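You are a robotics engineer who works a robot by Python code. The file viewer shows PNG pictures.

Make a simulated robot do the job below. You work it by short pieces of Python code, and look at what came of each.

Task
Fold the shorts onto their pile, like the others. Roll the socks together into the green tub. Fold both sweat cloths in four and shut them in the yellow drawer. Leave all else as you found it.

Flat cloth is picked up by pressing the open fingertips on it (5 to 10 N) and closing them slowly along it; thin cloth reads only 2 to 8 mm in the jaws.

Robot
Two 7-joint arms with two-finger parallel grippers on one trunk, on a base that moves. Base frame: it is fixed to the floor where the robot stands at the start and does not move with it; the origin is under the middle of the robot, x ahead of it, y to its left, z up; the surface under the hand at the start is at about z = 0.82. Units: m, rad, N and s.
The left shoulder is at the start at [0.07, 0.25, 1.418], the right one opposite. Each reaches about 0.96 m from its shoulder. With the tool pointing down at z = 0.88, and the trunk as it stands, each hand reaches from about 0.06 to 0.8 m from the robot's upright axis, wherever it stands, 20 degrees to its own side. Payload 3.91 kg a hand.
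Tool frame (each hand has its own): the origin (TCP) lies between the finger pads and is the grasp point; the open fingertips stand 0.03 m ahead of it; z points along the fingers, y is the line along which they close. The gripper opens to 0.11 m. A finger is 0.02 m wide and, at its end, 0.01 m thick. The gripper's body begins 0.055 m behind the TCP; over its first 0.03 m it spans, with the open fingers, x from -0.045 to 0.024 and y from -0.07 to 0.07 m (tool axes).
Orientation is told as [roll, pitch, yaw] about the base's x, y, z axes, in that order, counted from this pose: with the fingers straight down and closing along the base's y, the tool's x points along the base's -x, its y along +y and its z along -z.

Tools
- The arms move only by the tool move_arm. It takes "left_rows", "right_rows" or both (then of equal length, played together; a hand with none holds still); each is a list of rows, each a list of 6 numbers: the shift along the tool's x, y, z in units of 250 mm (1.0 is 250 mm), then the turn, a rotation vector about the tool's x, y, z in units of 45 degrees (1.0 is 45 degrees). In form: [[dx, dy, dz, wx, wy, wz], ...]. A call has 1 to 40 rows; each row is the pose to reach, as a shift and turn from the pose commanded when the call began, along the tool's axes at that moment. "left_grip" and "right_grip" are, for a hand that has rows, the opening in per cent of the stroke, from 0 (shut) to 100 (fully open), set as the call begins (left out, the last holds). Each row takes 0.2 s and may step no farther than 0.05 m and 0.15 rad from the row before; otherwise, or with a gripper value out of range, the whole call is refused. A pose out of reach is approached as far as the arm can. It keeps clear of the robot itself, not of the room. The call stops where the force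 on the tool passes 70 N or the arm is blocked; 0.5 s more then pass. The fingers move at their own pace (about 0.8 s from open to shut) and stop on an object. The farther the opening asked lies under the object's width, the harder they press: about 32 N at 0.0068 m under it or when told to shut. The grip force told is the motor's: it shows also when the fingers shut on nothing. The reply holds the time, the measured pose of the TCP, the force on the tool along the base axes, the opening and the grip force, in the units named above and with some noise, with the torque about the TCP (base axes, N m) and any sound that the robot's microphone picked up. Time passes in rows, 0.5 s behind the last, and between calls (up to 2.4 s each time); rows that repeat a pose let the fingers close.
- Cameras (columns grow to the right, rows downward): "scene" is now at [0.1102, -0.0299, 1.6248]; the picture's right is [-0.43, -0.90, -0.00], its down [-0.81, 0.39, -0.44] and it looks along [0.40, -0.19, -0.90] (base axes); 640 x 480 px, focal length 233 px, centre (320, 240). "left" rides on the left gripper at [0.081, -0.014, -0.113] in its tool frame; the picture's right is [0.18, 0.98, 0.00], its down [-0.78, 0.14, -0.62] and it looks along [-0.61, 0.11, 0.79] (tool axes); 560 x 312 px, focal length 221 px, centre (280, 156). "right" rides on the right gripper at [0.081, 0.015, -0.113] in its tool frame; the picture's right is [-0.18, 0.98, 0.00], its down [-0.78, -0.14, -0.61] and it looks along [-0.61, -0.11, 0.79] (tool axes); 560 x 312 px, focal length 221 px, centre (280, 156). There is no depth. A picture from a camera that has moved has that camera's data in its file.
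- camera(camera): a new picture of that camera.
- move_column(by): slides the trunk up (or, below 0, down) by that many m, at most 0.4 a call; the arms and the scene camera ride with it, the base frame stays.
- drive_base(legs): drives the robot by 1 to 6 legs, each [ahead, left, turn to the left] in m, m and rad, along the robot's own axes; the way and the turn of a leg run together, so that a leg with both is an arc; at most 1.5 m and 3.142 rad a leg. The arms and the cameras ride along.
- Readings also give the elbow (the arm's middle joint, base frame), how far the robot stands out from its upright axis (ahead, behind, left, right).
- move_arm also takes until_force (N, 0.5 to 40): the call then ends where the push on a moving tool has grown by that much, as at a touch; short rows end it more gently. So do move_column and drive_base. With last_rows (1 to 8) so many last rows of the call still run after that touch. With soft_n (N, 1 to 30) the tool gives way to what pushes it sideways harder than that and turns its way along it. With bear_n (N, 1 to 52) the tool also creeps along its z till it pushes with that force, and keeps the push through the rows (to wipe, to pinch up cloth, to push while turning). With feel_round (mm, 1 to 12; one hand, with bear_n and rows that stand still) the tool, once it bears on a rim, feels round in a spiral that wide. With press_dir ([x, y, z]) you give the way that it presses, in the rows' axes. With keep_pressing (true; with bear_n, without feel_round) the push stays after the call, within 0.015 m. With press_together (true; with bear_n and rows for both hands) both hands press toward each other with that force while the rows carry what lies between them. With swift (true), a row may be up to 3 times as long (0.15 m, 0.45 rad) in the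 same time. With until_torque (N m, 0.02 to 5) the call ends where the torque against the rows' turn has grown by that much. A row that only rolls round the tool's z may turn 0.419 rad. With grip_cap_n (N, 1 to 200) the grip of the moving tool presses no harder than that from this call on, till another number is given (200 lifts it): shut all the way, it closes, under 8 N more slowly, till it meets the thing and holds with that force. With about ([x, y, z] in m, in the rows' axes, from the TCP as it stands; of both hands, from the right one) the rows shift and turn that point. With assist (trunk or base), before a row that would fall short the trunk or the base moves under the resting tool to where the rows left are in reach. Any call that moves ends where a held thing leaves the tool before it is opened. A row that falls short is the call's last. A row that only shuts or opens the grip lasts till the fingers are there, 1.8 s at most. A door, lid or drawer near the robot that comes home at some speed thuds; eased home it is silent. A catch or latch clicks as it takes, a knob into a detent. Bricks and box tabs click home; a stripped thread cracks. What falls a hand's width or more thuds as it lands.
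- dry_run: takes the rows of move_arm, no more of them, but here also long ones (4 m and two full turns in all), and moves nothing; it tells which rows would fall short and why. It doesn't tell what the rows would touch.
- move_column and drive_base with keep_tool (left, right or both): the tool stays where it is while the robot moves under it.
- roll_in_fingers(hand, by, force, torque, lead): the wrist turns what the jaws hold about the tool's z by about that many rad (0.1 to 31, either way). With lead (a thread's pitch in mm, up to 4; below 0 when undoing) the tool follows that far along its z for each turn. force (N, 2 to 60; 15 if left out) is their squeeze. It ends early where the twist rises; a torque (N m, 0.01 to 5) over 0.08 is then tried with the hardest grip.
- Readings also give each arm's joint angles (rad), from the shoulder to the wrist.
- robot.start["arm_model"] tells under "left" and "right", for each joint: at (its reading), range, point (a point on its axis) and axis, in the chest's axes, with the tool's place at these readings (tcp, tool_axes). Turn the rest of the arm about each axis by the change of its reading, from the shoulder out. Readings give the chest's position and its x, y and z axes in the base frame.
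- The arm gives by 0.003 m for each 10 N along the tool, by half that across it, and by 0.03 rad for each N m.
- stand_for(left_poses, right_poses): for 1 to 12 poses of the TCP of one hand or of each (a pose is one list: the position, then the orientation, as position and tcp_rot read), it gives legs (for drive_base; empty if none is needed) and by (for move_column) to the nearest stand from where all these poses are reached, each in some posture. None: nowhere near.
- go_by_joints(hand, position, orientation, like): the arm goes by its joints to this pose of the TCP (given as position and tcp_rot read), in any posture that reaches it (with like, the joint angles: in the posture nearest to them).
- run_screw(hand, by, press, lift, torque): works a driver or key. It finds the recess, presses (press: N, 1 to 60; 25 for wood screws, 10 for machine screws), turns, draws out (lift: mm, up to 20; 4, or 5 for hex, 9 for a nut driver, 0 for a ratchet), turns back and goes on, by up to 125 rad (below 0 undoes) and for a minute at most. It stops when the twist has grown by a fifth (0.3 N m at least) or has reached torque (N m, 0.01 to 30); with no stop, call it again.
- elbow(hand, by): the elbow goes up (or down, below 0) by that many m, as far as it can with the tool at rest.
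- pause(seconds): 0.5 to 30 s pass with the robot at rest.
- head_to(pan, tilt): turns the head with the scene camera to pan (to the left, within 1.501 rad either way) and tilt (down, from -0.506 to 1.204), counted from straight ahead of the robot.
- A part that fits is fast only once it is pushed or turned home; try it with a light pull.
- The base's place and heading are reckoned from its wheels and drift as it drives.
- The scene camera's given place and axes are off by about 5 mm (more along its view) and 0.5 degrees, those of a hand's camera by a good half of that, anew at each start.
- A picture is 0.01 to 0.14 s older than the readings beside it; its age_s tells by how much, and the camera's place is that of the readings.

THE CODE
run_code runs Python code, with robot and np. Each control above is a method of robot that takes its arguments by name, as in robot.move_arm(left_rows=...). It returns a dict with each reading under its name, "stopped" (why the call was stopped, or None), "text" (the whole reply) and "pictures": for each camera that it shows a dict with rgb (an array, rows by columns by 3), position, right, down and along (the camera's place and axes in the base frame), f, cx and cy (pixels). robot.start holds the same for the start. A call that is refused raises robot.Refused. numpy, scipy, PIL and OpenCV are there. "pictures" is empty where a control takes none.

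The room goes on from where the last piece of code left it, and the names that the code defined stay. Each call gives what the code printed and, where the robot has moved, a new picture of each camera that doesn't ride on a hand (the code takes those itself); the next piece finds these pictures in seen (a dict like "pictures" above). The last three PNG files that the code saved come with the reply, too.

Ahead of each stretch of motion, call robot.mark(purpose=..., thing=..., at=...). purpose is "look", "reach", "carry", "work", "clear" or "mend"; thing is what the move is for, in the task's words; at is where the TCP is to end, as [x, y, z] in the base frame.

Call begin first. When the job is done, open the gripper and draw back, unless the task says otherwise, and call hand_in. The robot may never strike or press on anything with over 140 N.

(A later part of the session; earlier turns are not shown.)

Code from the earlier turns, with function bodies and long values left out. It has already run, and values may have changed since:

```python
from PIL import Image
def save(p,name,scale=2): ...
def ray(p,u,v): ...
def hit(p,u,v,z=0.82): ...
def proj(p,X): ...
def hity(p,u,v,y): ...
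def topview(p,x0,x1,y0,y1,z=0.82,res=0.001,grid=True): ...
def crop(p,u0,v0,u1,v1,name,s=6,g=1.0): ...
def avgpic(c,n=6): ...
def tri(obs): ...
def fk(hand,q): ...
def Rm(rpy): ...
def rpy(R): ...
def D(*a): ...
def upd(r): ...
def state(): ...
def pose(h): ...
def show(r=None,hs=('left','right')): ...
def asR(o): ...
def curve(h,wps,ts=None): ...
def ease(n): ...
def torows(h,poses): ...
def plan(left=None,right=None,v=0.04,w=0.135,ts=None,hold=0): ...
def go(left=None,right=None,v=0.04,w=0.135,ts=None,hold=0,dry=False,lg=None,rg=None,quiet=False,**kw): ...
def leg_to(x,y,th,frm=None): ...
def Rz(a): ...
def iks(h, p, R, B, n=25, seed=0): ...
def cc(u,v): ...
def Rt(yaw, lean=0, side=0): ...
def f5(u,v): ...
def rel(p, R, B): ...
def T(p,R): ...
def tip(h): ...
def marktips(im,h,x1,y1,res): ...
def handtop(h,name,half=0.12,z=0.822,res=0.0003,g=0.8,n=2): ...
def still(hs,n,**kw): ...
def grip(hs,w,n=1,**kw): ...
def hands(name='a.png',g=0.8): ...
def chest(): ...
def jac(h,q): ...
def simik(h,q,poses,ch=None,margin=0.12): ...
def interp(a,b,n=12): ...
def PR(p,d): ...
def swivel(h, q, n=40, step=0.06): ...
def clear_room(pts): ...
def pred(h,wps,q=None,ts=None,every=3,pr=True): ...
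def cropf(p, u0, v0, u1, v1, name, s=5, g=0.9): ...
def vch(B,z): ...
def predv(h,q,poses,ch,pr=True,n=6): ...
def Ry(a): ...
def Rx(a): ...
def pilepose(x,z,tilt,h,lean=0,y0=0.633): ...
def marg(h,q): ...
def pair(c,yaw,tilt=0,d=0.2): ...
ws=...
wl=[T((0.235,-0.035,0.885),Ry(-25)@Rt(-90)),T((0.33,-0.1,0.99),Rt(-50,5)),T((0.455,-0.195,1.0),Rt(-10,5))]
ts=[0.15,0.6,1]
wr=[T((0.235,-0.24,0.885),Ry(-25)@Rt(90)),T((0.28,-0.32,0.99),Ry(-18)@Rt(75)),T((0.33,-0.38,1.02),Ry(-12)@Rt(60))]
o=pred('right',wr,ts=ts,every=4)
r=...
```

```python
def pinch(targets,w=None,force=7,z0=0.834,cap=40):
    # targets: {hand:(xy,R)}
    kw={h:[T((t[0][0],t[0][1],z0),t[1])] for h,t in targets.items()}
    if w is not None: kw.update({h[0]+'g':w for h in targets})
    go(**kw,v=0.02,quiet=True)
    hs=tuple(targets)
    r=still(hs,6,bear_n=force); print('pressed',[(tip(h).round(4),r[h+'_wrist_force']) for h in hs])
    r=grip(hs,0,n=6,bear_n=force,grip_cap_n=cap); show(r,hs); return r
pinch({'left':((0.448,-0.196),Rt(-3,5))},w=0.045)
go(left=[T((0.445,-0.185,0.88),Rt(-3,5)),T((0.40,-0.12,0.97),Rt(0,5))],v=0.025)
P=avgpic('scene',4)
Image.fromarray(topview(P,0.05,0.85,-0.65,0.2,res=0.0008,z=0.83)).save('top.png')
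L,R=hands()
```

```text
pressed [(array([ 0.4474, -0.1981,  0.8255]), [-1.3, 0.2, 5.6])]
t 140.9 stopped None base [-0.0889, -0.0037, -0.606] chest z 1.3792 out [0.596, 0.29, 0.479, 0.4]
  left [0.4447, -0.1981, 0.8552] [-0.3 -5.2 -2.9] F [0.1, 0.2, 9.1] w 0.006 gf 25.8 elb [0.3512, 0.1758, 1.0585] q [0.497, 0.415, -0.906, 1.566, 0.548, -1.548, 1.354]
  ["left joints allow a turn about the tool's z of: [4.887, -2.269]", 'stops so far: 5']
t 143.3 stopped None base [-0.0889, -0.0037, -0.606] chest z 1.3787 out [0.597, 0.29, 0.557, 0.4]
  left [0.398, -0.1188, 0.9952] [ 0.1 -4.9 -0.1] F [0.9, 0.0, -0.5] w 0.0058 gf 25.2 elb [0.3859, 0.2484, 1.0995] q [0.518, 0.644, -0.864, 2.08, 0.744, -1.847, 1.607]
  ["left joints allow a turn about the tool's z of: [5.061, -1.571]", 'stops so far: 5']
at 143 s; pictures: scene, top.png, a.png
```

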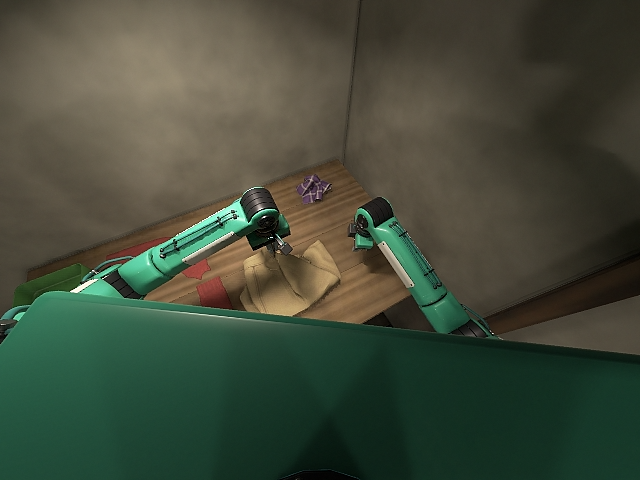

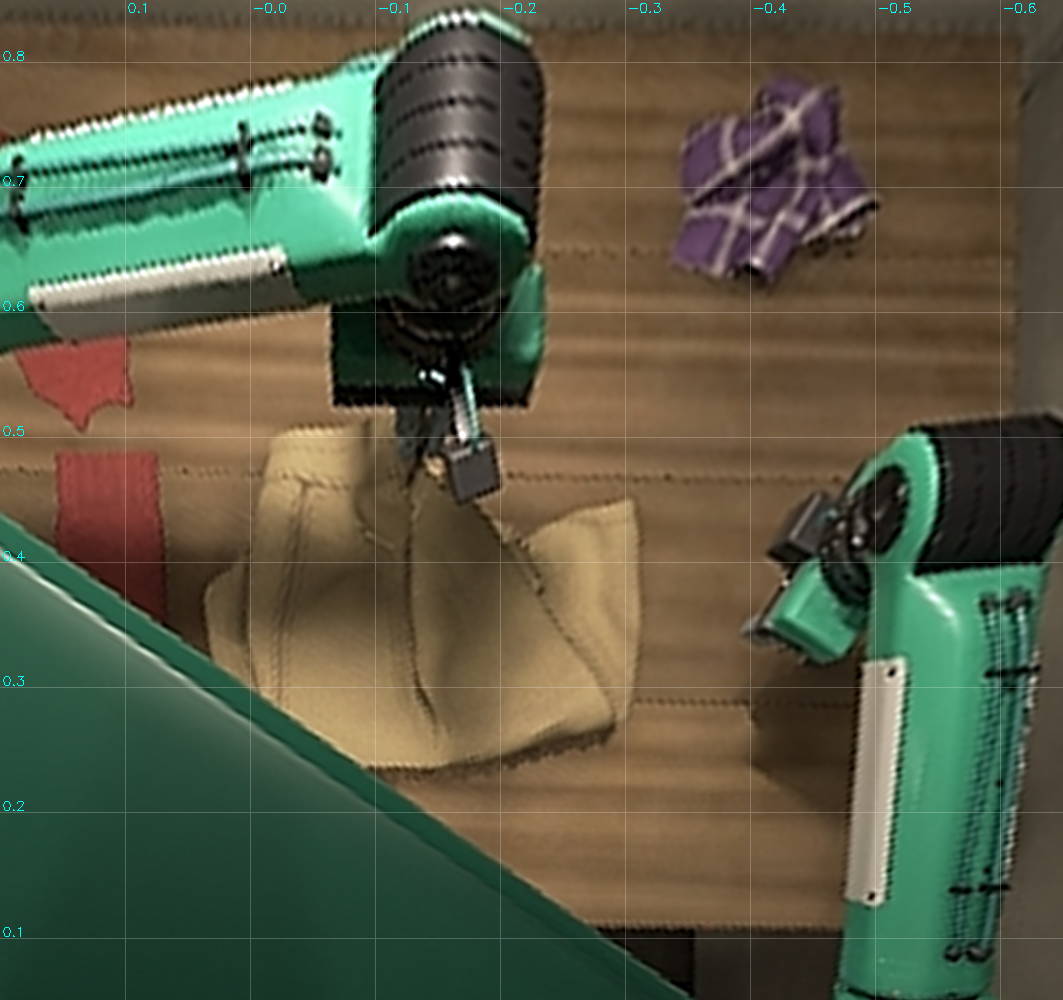

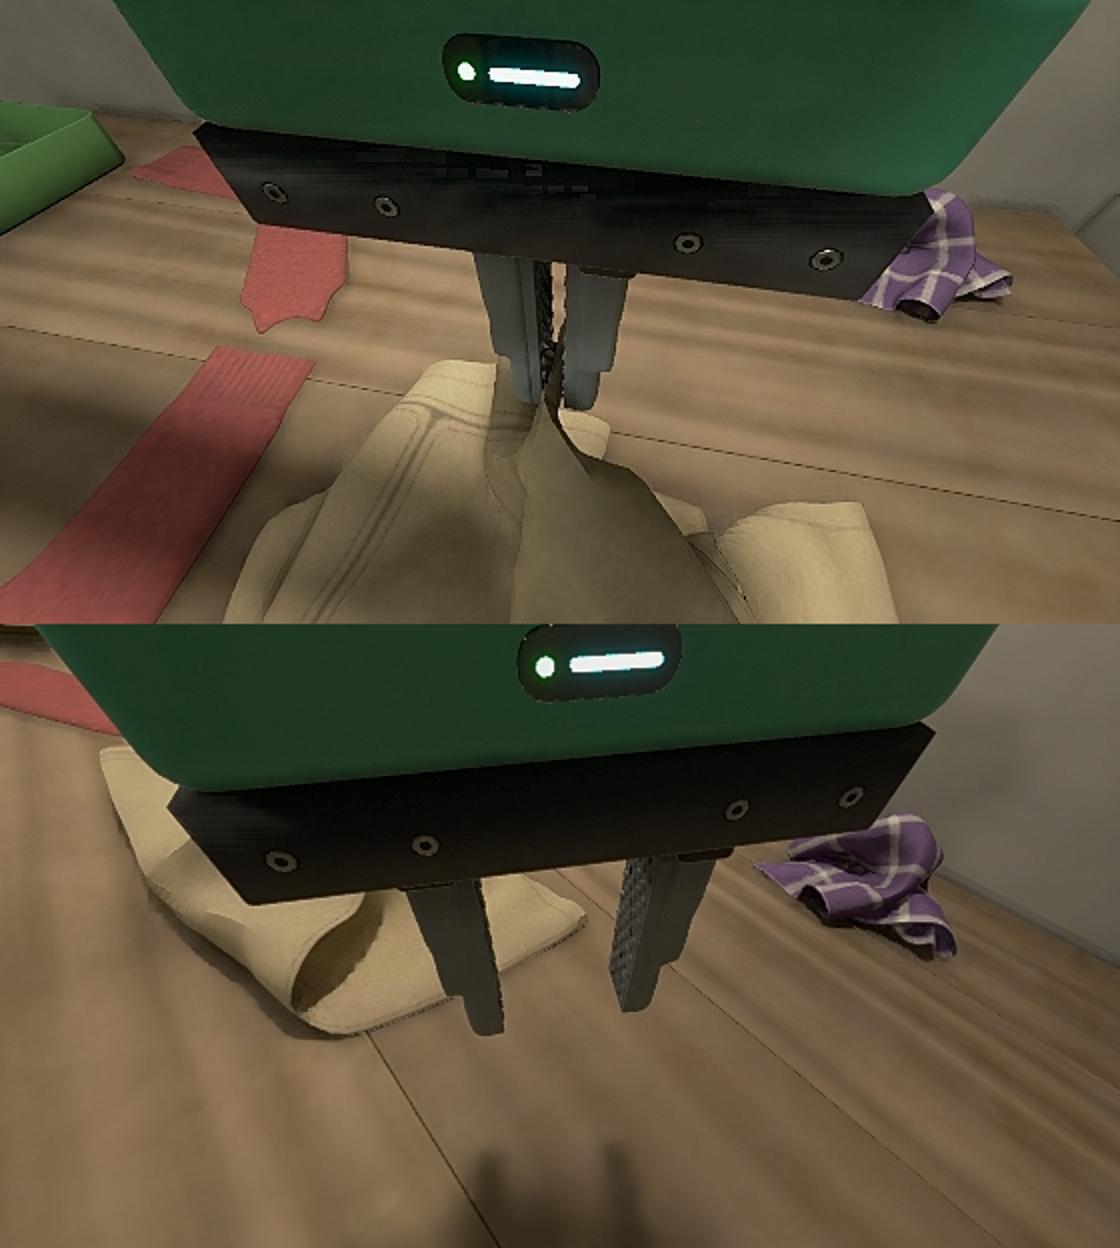

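```python
L13=L
print(hit(L13,560-605/2,312-425/2,0.83))
wl=[T((0.40,-0.04,0.99),Rt(0,5)),T((0.42,0.06,0.975),Rt(0,5,-10))]
wr=[T((0.38,-0.33,0.925),Rt(30,8)),T((0.44,-0.22,0.93),Rt(5,8))]
o=pred('right',wr,ts=[0.5,1],every=3)
go(wl,wr,ts=[0.5,1],v=0.03)
P=avgpic('scene',4)
Image.fromarray(topview(P,0.05,0.85,-0.55,0.3,res=0.0008,z=0.83)).save('top.png')
L,R=hands()
handtop('right','b.png',half=0.2,z=0.83,res=0.0005);
```

```text
[ 0.4587 -0.1416  0.83  ]
   right [ 0.327 -0.378  0.934] q [ 0.39  0.18 -0.63  1.7   0.38 -1.7  -0.91] elb [-0.07 -0.4   1.02] gap 0.115 err 0.000 0.000
   right [ 0.365 -0.345  0.952] q [ 0.44  0.01 -0.57  1.59  0.3  -1.81 -0.6 ] elb [-0.01 -0.35  1.02] gap 0.168 err 0.000 0.000
   right [ 0.405 -0.286  0.958] q [ 0.45 -0.17 -0.56  1.48  0.15 -1.81 -0.28] elb [ 0.03 -0.3   1.03] gap 0.233 err 0.000 0.000
   right [ 0.436 -0.22   0.96 ] q [ 0.47 -0.29 -0.63  1.37  0.06 -1.77  0.01] elb [ 0.06 -0.26  1.05] gap 0.279 err 0.000 0.000
t 146.8 stopped None base [-0.0889, -0.0037, -0.606] chest z 1.3773 out [0.602, 0.29, 0.714, 0.323]
  left [0.416, 0.0647, 1.0047] [-9.8 -5.   0.2] F [-0.9, -0.6, -1.1] w 0.0058 gf 24.4 elb [0.354, 0.4643, 1.2756] q [0.098, 1.337, -0.632, 2.327, 0.941, -1.183, 1.522]
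  right [0.4368, -0.221, 0.96] [ 0.  -8.1  4.9] F [0.4, 0.0, -0.5] w 0.04 gf 0.1 elb [0.0554, -0.3003, 1.0551] q [0.555, -0.188, -0.789, 1.372, 0.244, -1.747, 0.162]
  ["left joints allow a turn about the tool's z of: [4.538, -2.269]", "right joints allow a turn about the tool's z of: [0.0, -3.665]", 'stops so far: 5']
at 147 s; pictures: scene, top.png, a.png, b.png
```

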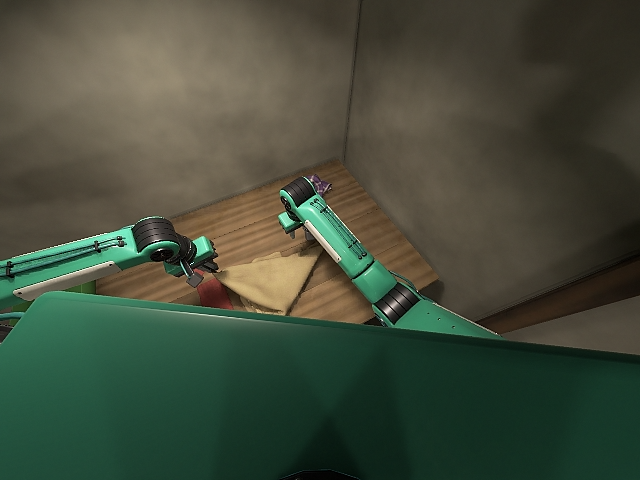

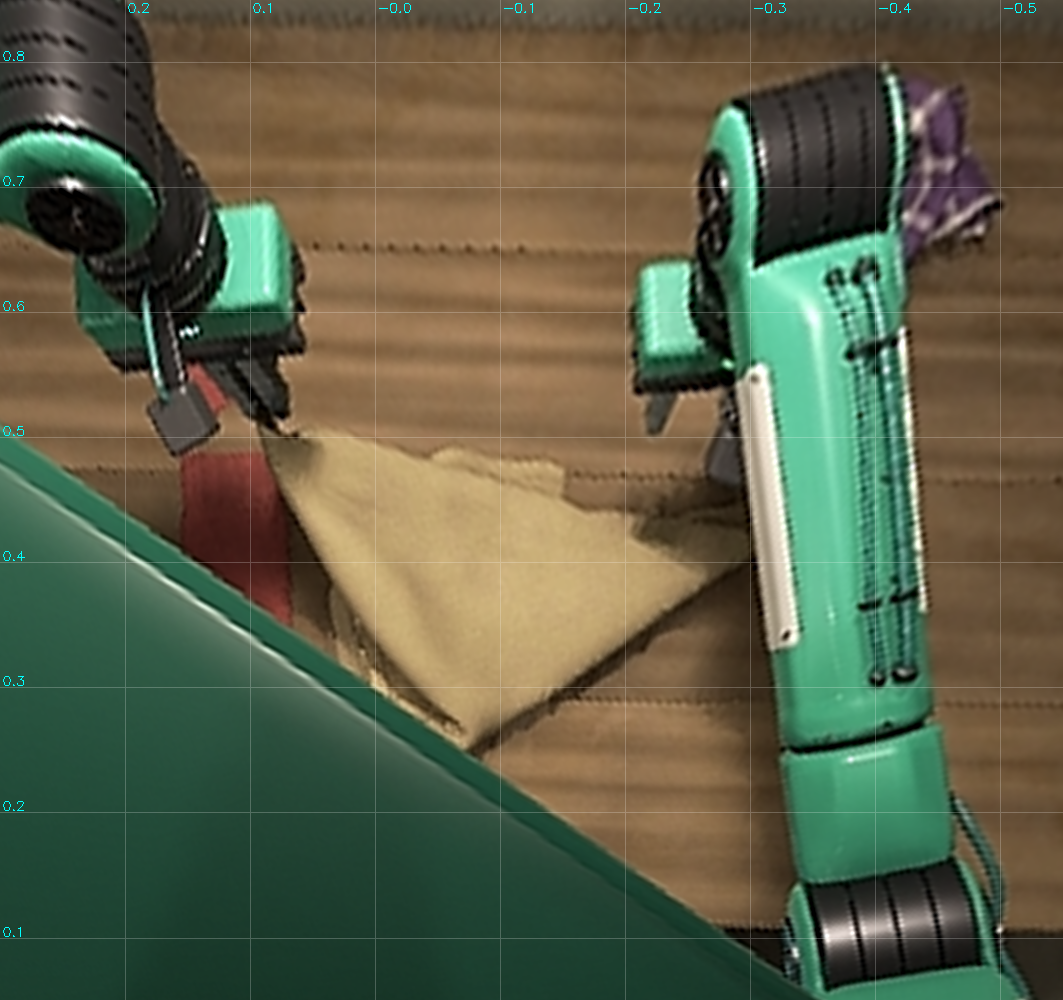

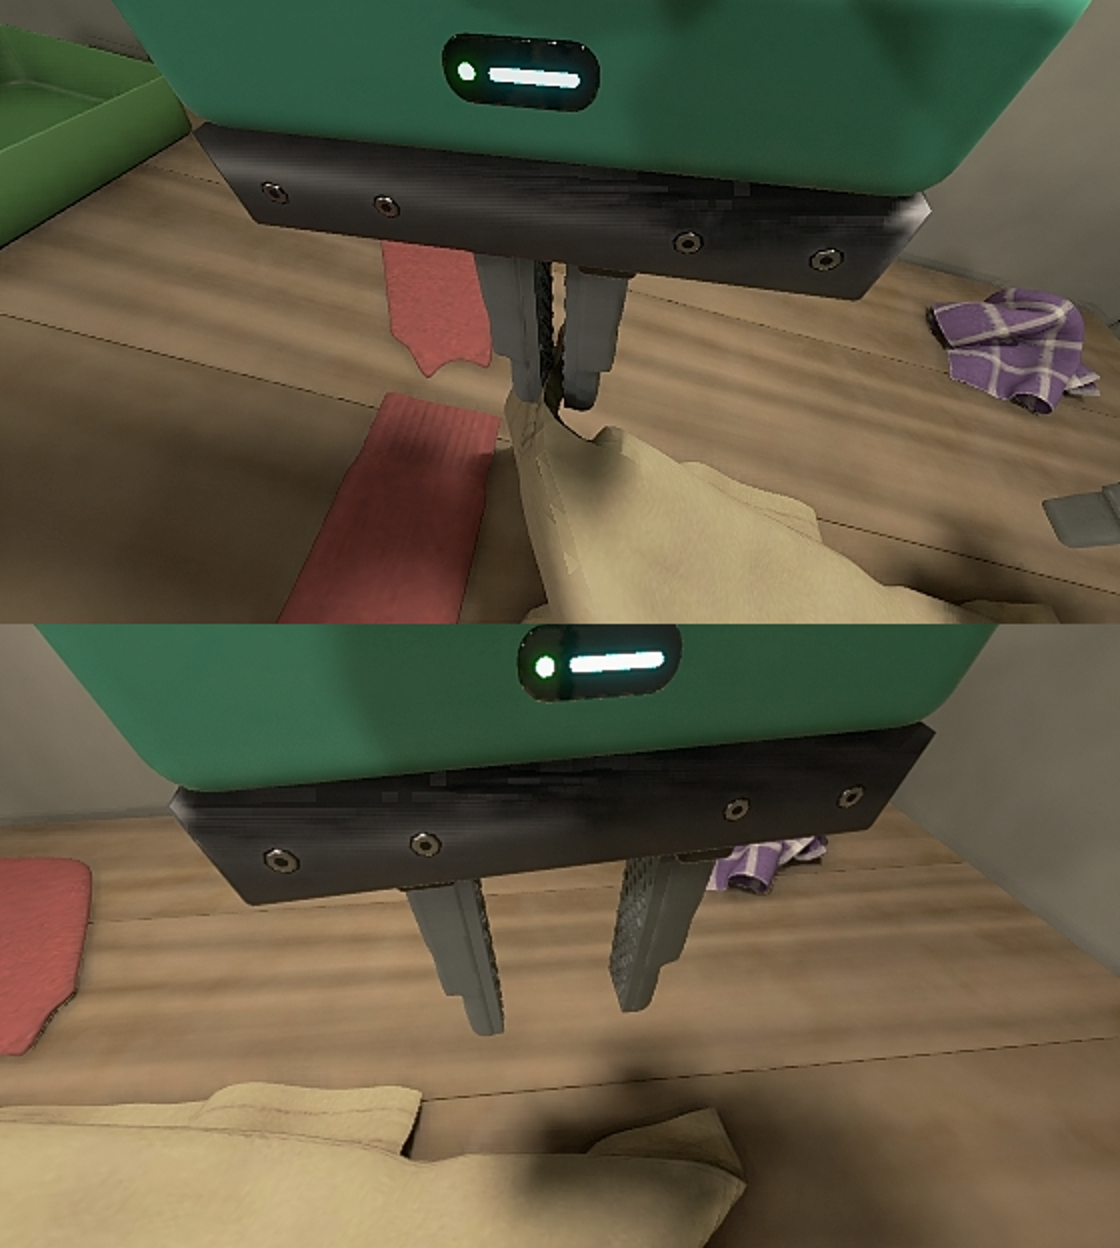

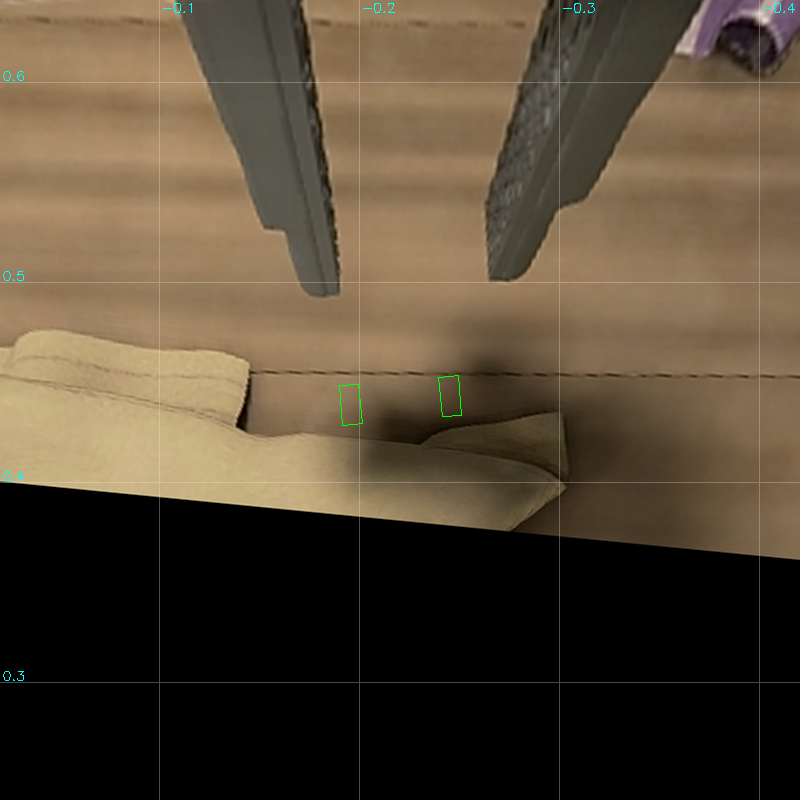

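```python
robot.mark(purpose="mend",thing="the shorts' second waist corner",at=[0.445,-0.117,0.853])
go(right=[T((0.452,-0.15,0.89),Rt(0,4)),T((0.447,-0.117,0.86),Rt(-3,2))],rg=0.042,quiet=True,v=0.03)
handtop('right','b.png',half=0.12,z=0.826,res=0.0003); show()
```

```text
t 149.2 stopped None base [-0.0889, -0.0038, -0.606] chest z 1.379 out [0.55, 0.29, 0.714, 0.326]
  left [0.4165, 0.065, 1.0049] [-9.8 -5.   0.2] F [-0.7, -0.1, -0.5] w 0.0058 gf 25.1 elb [0.3543, 0.4636, 1.277] q [0.098, 1.337, -0.632, 2.327, 0.939, -1.183, 1.522]
  right [0.4451, -0.1149, 0.8912] [-0.1 -2.  -2.8] F [-0.2, -0.2, 0.6] w 0.0419 gf 0.0 elb [0.1269, -0.3075, 1.1171] q [0.801, -0.258, -1.326, 1.031, 0.682, -1.497, 0.661]
  ["right joints allow a turn about the tool's z of: [0.524, -3.84]", 'stops so far: 5']
at 149 s; pictures: scene, b.png
```

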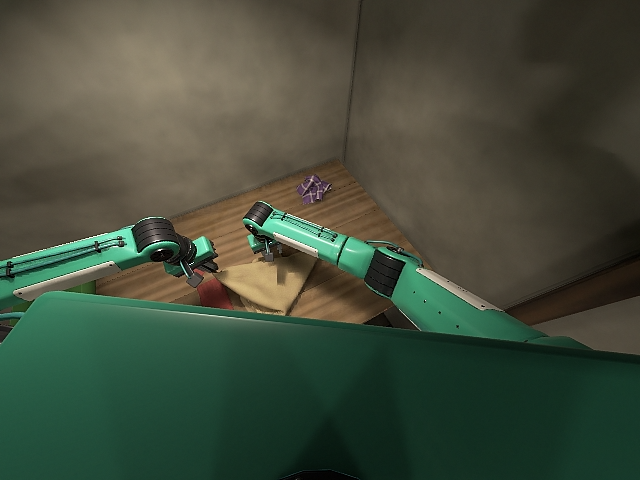

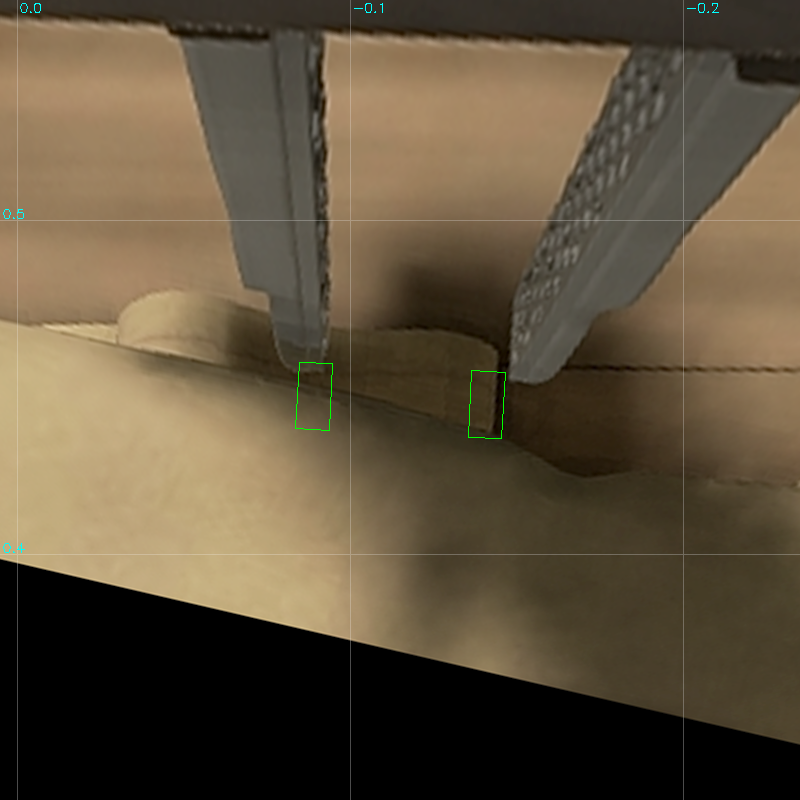

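```python
pinch({'right':((0.448,-0.115),Rt(-3,2))})
L,R=hands()
```

```text
pressed [(array([ 0.4494, -0.1156,  0.8233]), [-0.5, 0.0, 6.3])]
t 157.4 stopped None base [-0.0889, -0.0037, -0.606] chest z 1.3783 out [0.552, 0.29, 0.714, 0.327]
  right [0.4489, -0.114, 0.8538] [ 0.1 -1.8 -3.3] F [-0.5, 0.7, 7.1] w 0.0083 gf 15.7 elb [0.1264, -0.2972, 1.113] q [0.785, -0.286, -1.358, 0.913, 0.691, -1.4, 0.634]
  ["right joints allow a turn about the tool's z of: [0.0, -3.665]", 'stops so far: 5']
at 157 s; pictures: scene, a.png
```

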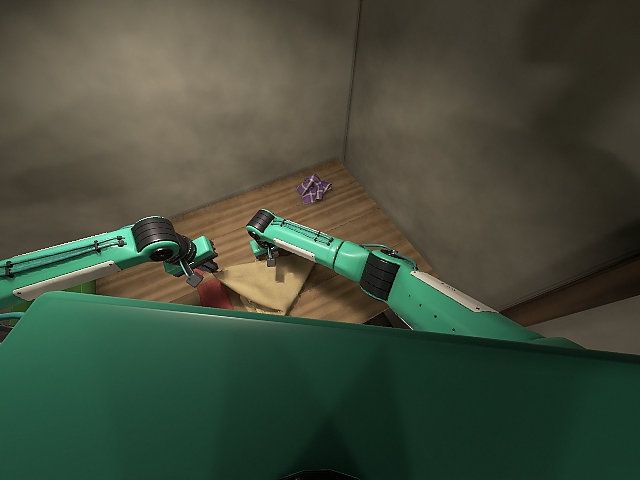

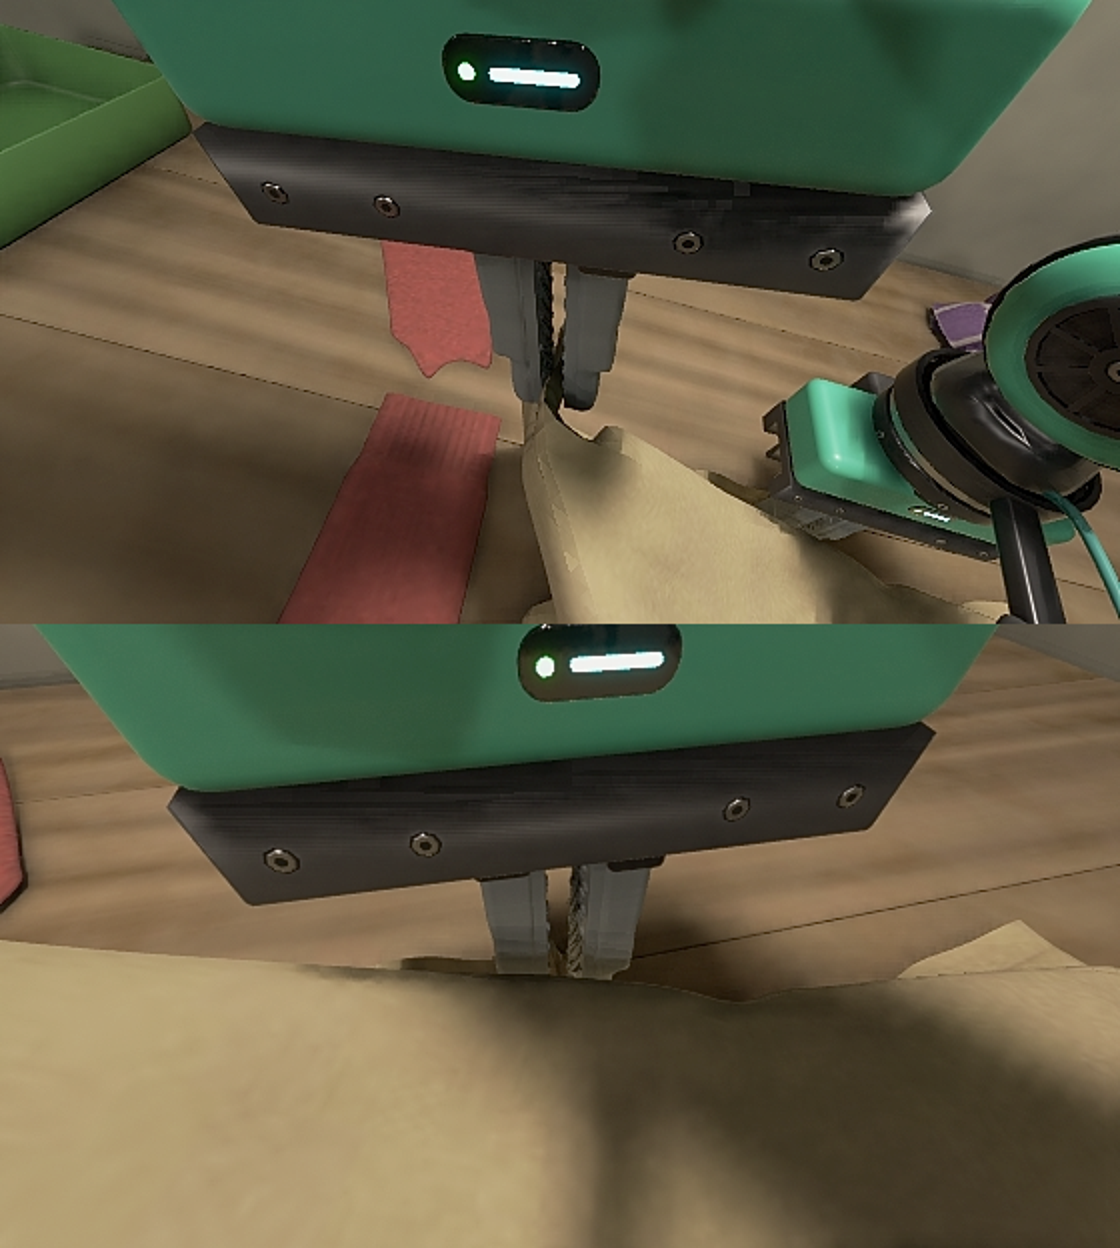

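```python
robot.mark(purpose="mend",thing="spread the shorts flat again",at=[0.6,-0.09,0.87])
B5=(-0.53,0.0,np.radians(-25))
hl=rel(*T((0.02,-0.088,1.05),Rt(0,28)),B5);hr=rel(*T((0.02,-0.385,1.05),Rt(0,28)),B5);print(hl[0],hr[0])
wl=[T((0.45,0.04,0.99),Rt(-2,10,-8)),T((0.47,-0.05,1.04),Rt(-6,20,-3)),hl]
wr=[T((0.485,-0.135,0.89),Rt(-4,8)),T((0.47,-0.3,1.0),Rt(-7,20)),hr]
ts=[0.25,0.65,1]
o=pred('right',wr,ts=ts,every=2);o2=pred('left',wl,ts=ts,every=4)
go(wl,wr,ts=ts,dry=True);
```

```text
[ 0.4245 -0.1809  1.0765] [ 0.3743 -0.4737  1.0765]
   right [ 0.455 -0.114  0.862] q [ 0.8  -0.29 -1.36  0.91  0.7  -1.4   0.64] elb [ 0.13 -0.3   1.12] gap 0.254 err 0.000 0.000
   right [ 0.475 -0.124  0.896] q [ 0.85 -0.28 -1.34  0.96  0.7  -1.41  0.65] elb [ 0.14 -0.31  1.13] gap 0.242 err 0.000 0.000
   right [ 0.481 -0.141  0.93 ] q [ 0.88 -0.22 -1.32  1.08  0.68 -1.44  0.69] elb [ 0.14 -0.34  1.13] gap 0.216 err 0.000 0.000
   right [ 0.477 -0.184  0.968] q [ 0.91 -0.1  -1.29  1.26  0.68 -1.48  0.72] elb [ 0.13 -0.38  1.14] gap 0.170 err 0.000 0.000
   right [ 0.469 -0.246  1.004] q [ 0.94  0.04 -1.24  1.41  0.69 -1.5   0.71] elb [ 0.1  -0.44  1.14] gap 0.118 err 0.000 0.000
   right [ 0.458 -0.307  1.032] q [ 0.95  0.17 -1.19  1.52  0.71 -1.48  0.68] elb [ 0.07 -0.48  1.15] gap 0.074 err 0.000 0.000
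   right [ 0.435 -0.368  1.053] q [ 0.95  0.31 -1.14  1.63  0.73 -1.46  0.65] elb [ 0.04 -0.52  1.16] gap 0.032 err 0.000 0.000
   right [ 0.399 -0.433  1.069] q [ 0.93  0.48 -1.08  1.74  0.77 -1.42  0.6 ] elb [-0.02 -0.56  1.17] gap -0.025 err 0.000 0.000
   right [ 0.374 -0.474  1.076] q [ 0.91  0.58 -1.04  1.79  0.8  -1.37  0.56] elb [-0.06 -0.58  1.17] gap -0.065 err 0.000 0.000
   left [0.423 0.064 1.006] q [ 0.12  1.31 -0.63  2.31  0.93 -1.22  1.51] elb [0.36 0.46 1.27] gap 0.675 err 0.000 0.000
   left [0.454 0.014 1.041] q [ 0.33  1.12 -0.66  2.3   0.82 -1.51  1.46] elb [0.38 0.41 1.21] gap 0.616 err 0.000 0.000
   left [ 0.453 -0.095  1.073] q [ 0.6   0.76 -0.85  2.23  0.58 -1.85  1.46] elb [0.42 0.27 1.14] gap 0.501 err 0.000 0.000
   left [ 0.424 -0.181  1.076] q [ 0.82  0.57 -1.12  2.12  0.51 -1.91  1.59] elb [0.44 0.18 1.15] gap 0.414 err 0.000 0.000
17 rows: every row is in reach
at 157 s; pictures: scene
```

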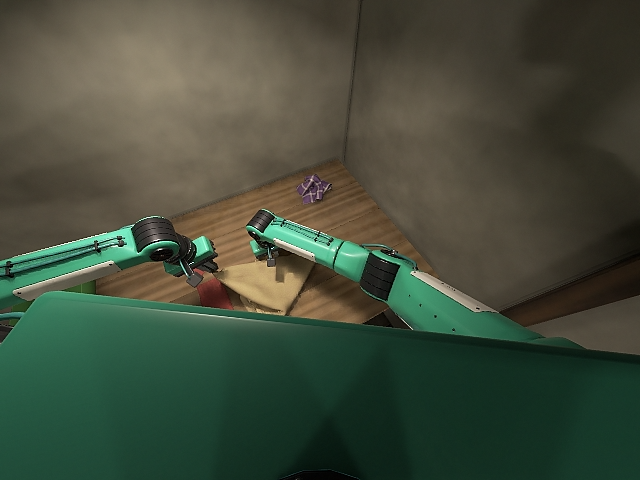

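```python
wl=[T((0.45,0.045,0.99),Rt(-2,10,-8)),T((0.48,0.0,1.03),Rt(-6,26,-3))]
wr=[T((0.485,-0.135,0.89),Rt(-4,8)),T((0.46,-0.27,1.0),Rt(-7,28))]
go(wl,wr,ts=[0.35,1],v=0.03)
r=upd(robot.elbow(hand='right',by=-0.11));show(r,('right',))
hl=rel(*T((0.02,-0.088,1.05),Rt(0,32)),B5);hr=rel(*T((0.02,-0.385,1.05),Rt(0,32)),B5)
o=pred('right',[hr],every=2);o2=pred('left',[hl],every=4)
P=avgpic('scene',2);crop(P,140,120,460,340,'b.png',4)
```

```text
t 160.3 stopped None base [-0.0889, -0.0036, -0.606] chest z 1.3785 out [0.615, 0.29, 0.674, 0.372]
  left [0.4677, 0.0007, 1.0577] [ -3.1 -25.6  -6.1] F [0.4, -0.6, -0.8] w 0.0058 gf 25.1 elb [0.3782, 0.3964, 1.1955] q [0.365, 1.077, -0.712, 2.349, 0.592, -1.592, 1.463]
  right [0.444, -0.27, 1.0249] [  0.  -28.1  -6.9] F [0.4, 0.6, -1.1] w 0.008 gf 14.3 elb [0.0611, -0.4685, 1.1334] q [0.894, 0.169, -1.237, 1.644, 0.548, -1.428, 0.796]
  ["left joints allow a turn about the tool's z of: [4.712, -2.793]", "right joints allow a turn about the tool's z of: [2.269, -4.712]", 'stops so far: 5']
t 161.9 stopped None base [-0.0889, -0.0037, -0.606] chest z 1.3795 out [0.614, 0.29, 0.675, 0.319]
  right [0.4453, -0.2675, 1.025] [  0.1 -28.   -6.8] F [0.1, 2.1, -0.8] w 0.008 gf 14.2 elb [0.0241, -0.3189, 1.0411] q [0.492, -0.105, -0.723, 1.641, 0.117, -1.6, 0.3]
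  ['stops so far: 5']
   right [ 0.439 -0.286  1.029] q [ 0.5  -0.08 -0.7   1.66  0.14 -1.6   0.28] elb [ 0.02 -0.33  1.04] gap 0.194 err 0.000 0.000
   right [ 0.413 -0.358  1.047] q [ 0.5   0.04 -0.6   1.75  0.22 -1.62  0.21] elb [-0.   -0.37  1.03] gap 0.149 err 0.000 0.000
   right [ 0.388 -0.43   1.065] q [ 0.5   0.14 -0.49  1.8   0.32 -1.62  0.15] elb [-0.03 -0.41  1.04] gap 0.107 err 0.000 0.000
   right [ 0.373 -0.473  1.075] q [ 0.51  0.2  -0.42  1.82  0.38 -1.61  0.1 ] elb [-0.04 -0.43  1.04] gap 0.084 err 0.000 0.000
   left [ 0.464 -0.015  1.059] q [ 0.4   1.01 -0.74  2.33  0.56 -1.65  1.45] elb [0.39 0.37 1.18] gap 0.584 err 0.000 0.000
   left [ 0.432 -0.142  1.072] q [ 0.65  0.63 -0.97  2.2   0.37 -1.91  1.48] elb [0.41 0.22 1.12] gap 0.455 err 0.000 0.000
   left [ 0.423 -0.181  1.075] q [ 0.79  0.56 -1.12  2.14  0.41 -1.92  1.58] elb [0.44 0.18 1.14] gap 0.416 err 0.000 0.000
at 162 s; pictures: scene, b.png
```

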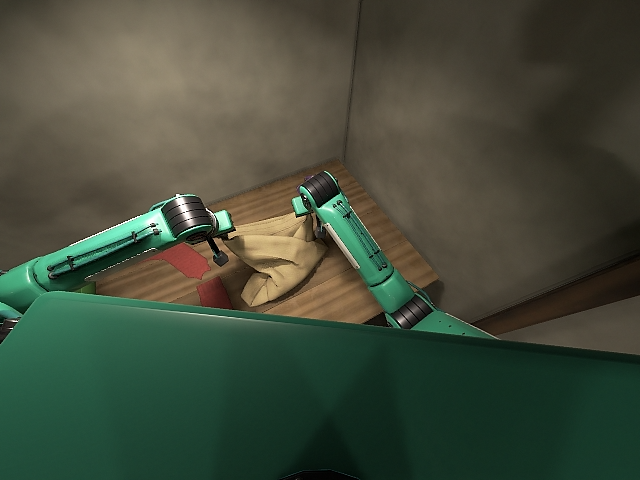

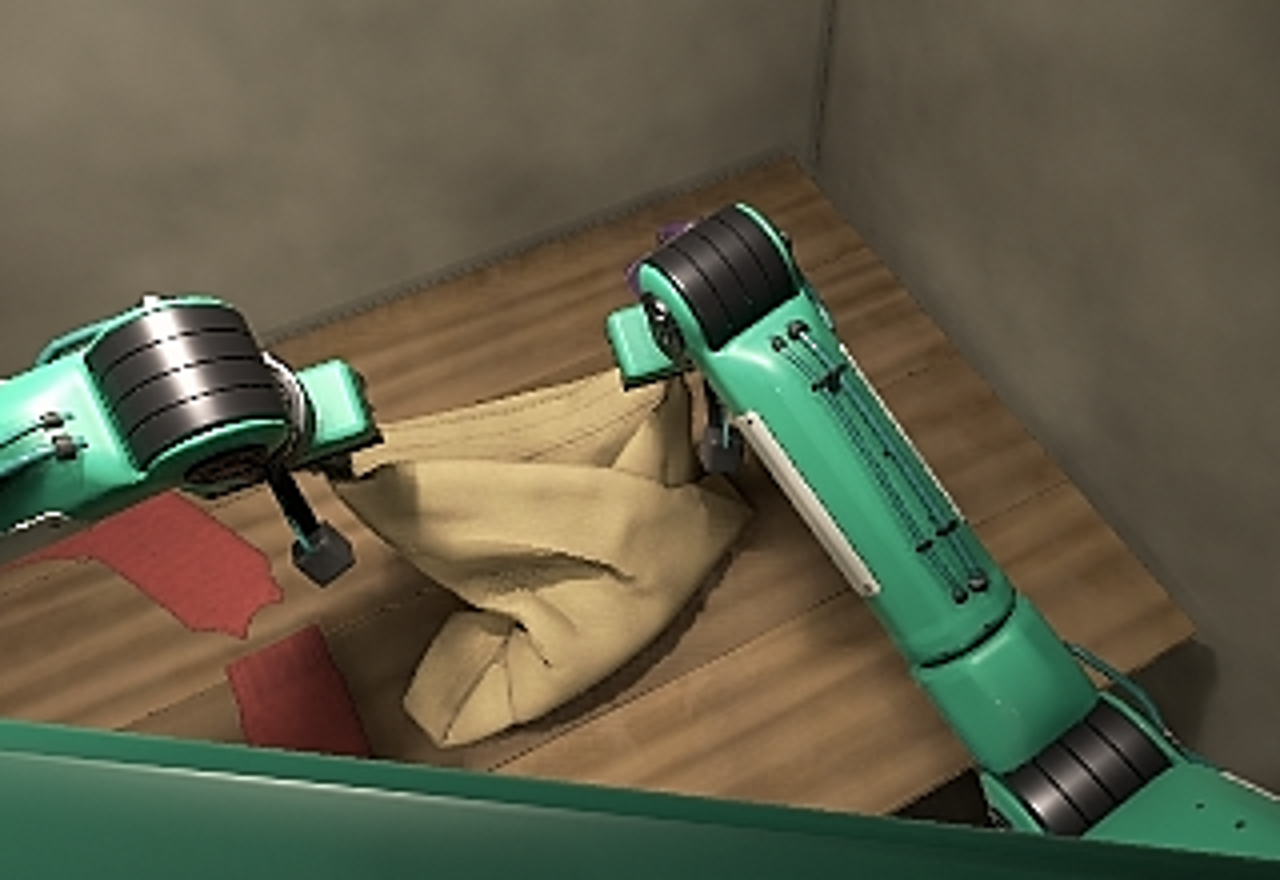

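```python
r=go([hl],[hr],v=0.03)
if not r['stopped'] and r['right_elbow'][1]>-0.48:
    r=upd(robot.drive_base(legs=[leg_to(*B5)]));show()
    P=avgpic('scene',3);crop(P,140,120,500,360,'b.png',3)
    L,R=hands()
```

```text
t 165.2 stopped None base [-0.0889, -0.0037, -0.606] chest z 1.3783 out [0.673, 0.29, 0.509, 0.403]
  left [0.4211, -0.1788, 1.0757] [  0.4 -32.3  -9.9] F [-0.3, -0.4, -0.4] w 0.0058 gf 25.2 elb [0.4036, 0.1796, 1.1053] q [0.67, 0.513, -0.99, 2.155, 0.3, -1.976, 1.452]
  right [0.3705, -0.4777, 1.0727] [ -0.2 -32.3  -9.6] F [0.7, 0.4, -0.7] w 0.008 gf 13.7 elb [-0.0477, -0.4305, 1.0391] q [0.499, 0.213, -0.424, 1.833, 0.38, -1.613, 0.105]
  ["left joints allow a turn about the tool's z of: [5.411, -2.443]", "right joints allow a turn about the tool's z of: [1.396, -4.538]", 'stops so far: 5']
t 168.5 stopped None base [-0.5189, -0.002, -0.442] chest z 1.377 out [0.672, 0.29, 0.51, 0.4]
  left [0.0088, -0.0895, 1.0759] [  0.2 -32.2  -0.6] F [0.0, -0.6, -0.4] w 0.0058 gf 25.6 elb [-0.0654, 0.2542, 1.1054] q [0.675, 0.504, -0.993, 2.14, 0.298, -1.974, 1.447]
  right [0.0071, -0.3919, 1.0732] [ -0.3 -32.3   0. ] F [-0.1, 0.1, -0.5] w 0.0083 gf 14.9 elb [-0.4122, -0.4167, 1.0397] q [0.501, 0.216, -0.417, 1.82, 0.387, -1.606, 0.098]
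  ['stops so far: 5']
at 170 s; pictures: scene, b.png, a.png
```

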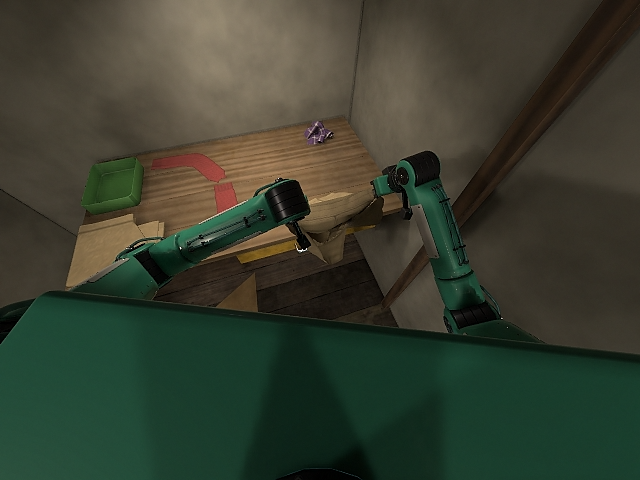

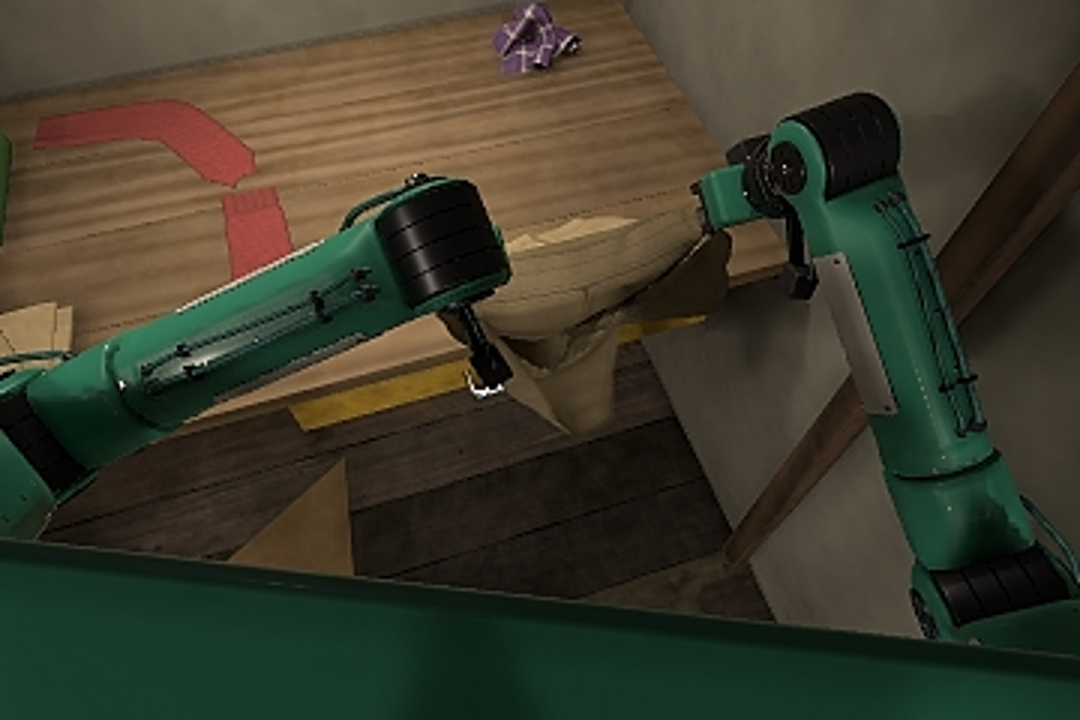

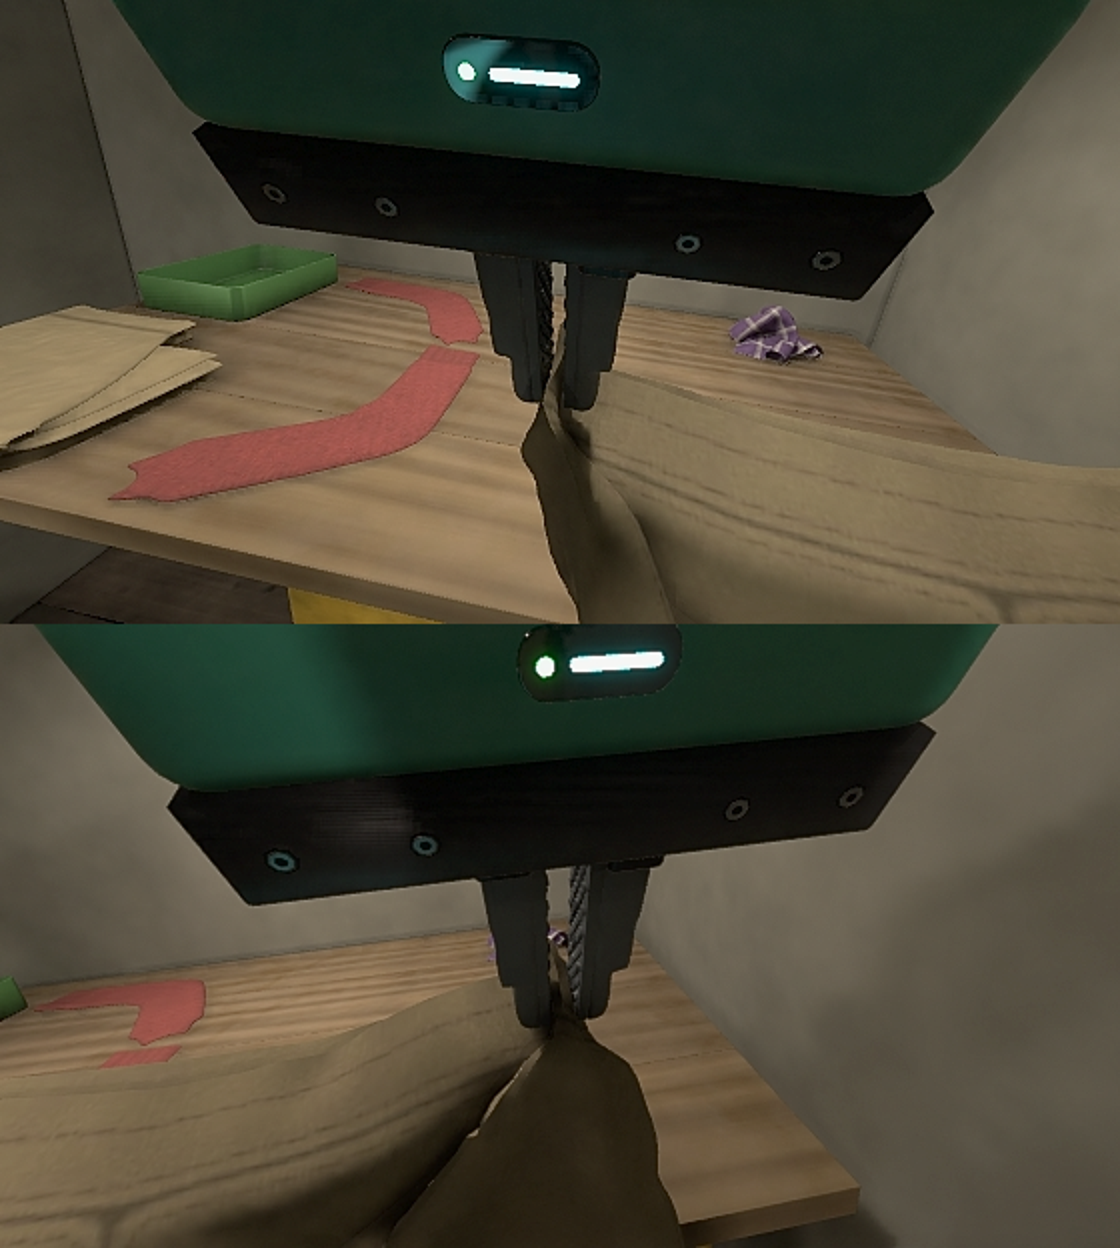

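```python
wl=[T((0.0,-0.07,1.15),Rt(0,38))];wr=[T((0.0,-0.40,1.15),Rt(0,38))]
o=pred('right',wr,every=2)
r=go(wl,wr,v=0.03)
P=avgpic('scene',4);crop(P,240,130,440,330,'b.png',5,0.7)
L,R=hands(g=0.65)
```

```text
right [-0.001 -0.395  1.107] q [ 0.52  0.23 -0.39  1.88  0.42 -1.65  0.1 ] elb [-0.41 -0.42  1.05] gap 0.132 err 0.000 0.000
   right [-0.018 -0.4    1.174] q [ 0.57  0.24 -0.33  2.    0.47 -1.75  0.12] elb [-0.39 -0.44  1.06] gap 0.119 err 0.000 0.000
t 171.3 stopped None base [-0.5188, -0.002, -0.442] chest z 1.3768 out [0.652, 0.29, 0.543, 0.408]
  left [-0.0186, -0.0722, 1.1726] [ -0.6 -37.9   0.4] F [-0.1, -6.1, -1.1] w 0.0059 gf 25.2 elb [0.0307, 0.258, 1.2683] q [1.237, 0.63, -1.403, 2.33, 0.719, -2.011, 1.908]
  right [-0.0188, -0.3972, 1.1728] [  0.3 -38.    0.1] F [0.6, 5.9, -1.9] w 0.0086 gf 14.8 elb [-0.3989, -0.4343, 1.0577] q [0.572, 0.236, -0.337, 2.007, 0.468, -1.756, 0.129]
  ["left joints allow a turn about the tool's z of: [5.585, -1.047]", "right joints allow a turn about the tool's z of: [1.396, -3.84]", 'stops so far: 5']
at 176 s; pictures: scene, b.png, a.png
```

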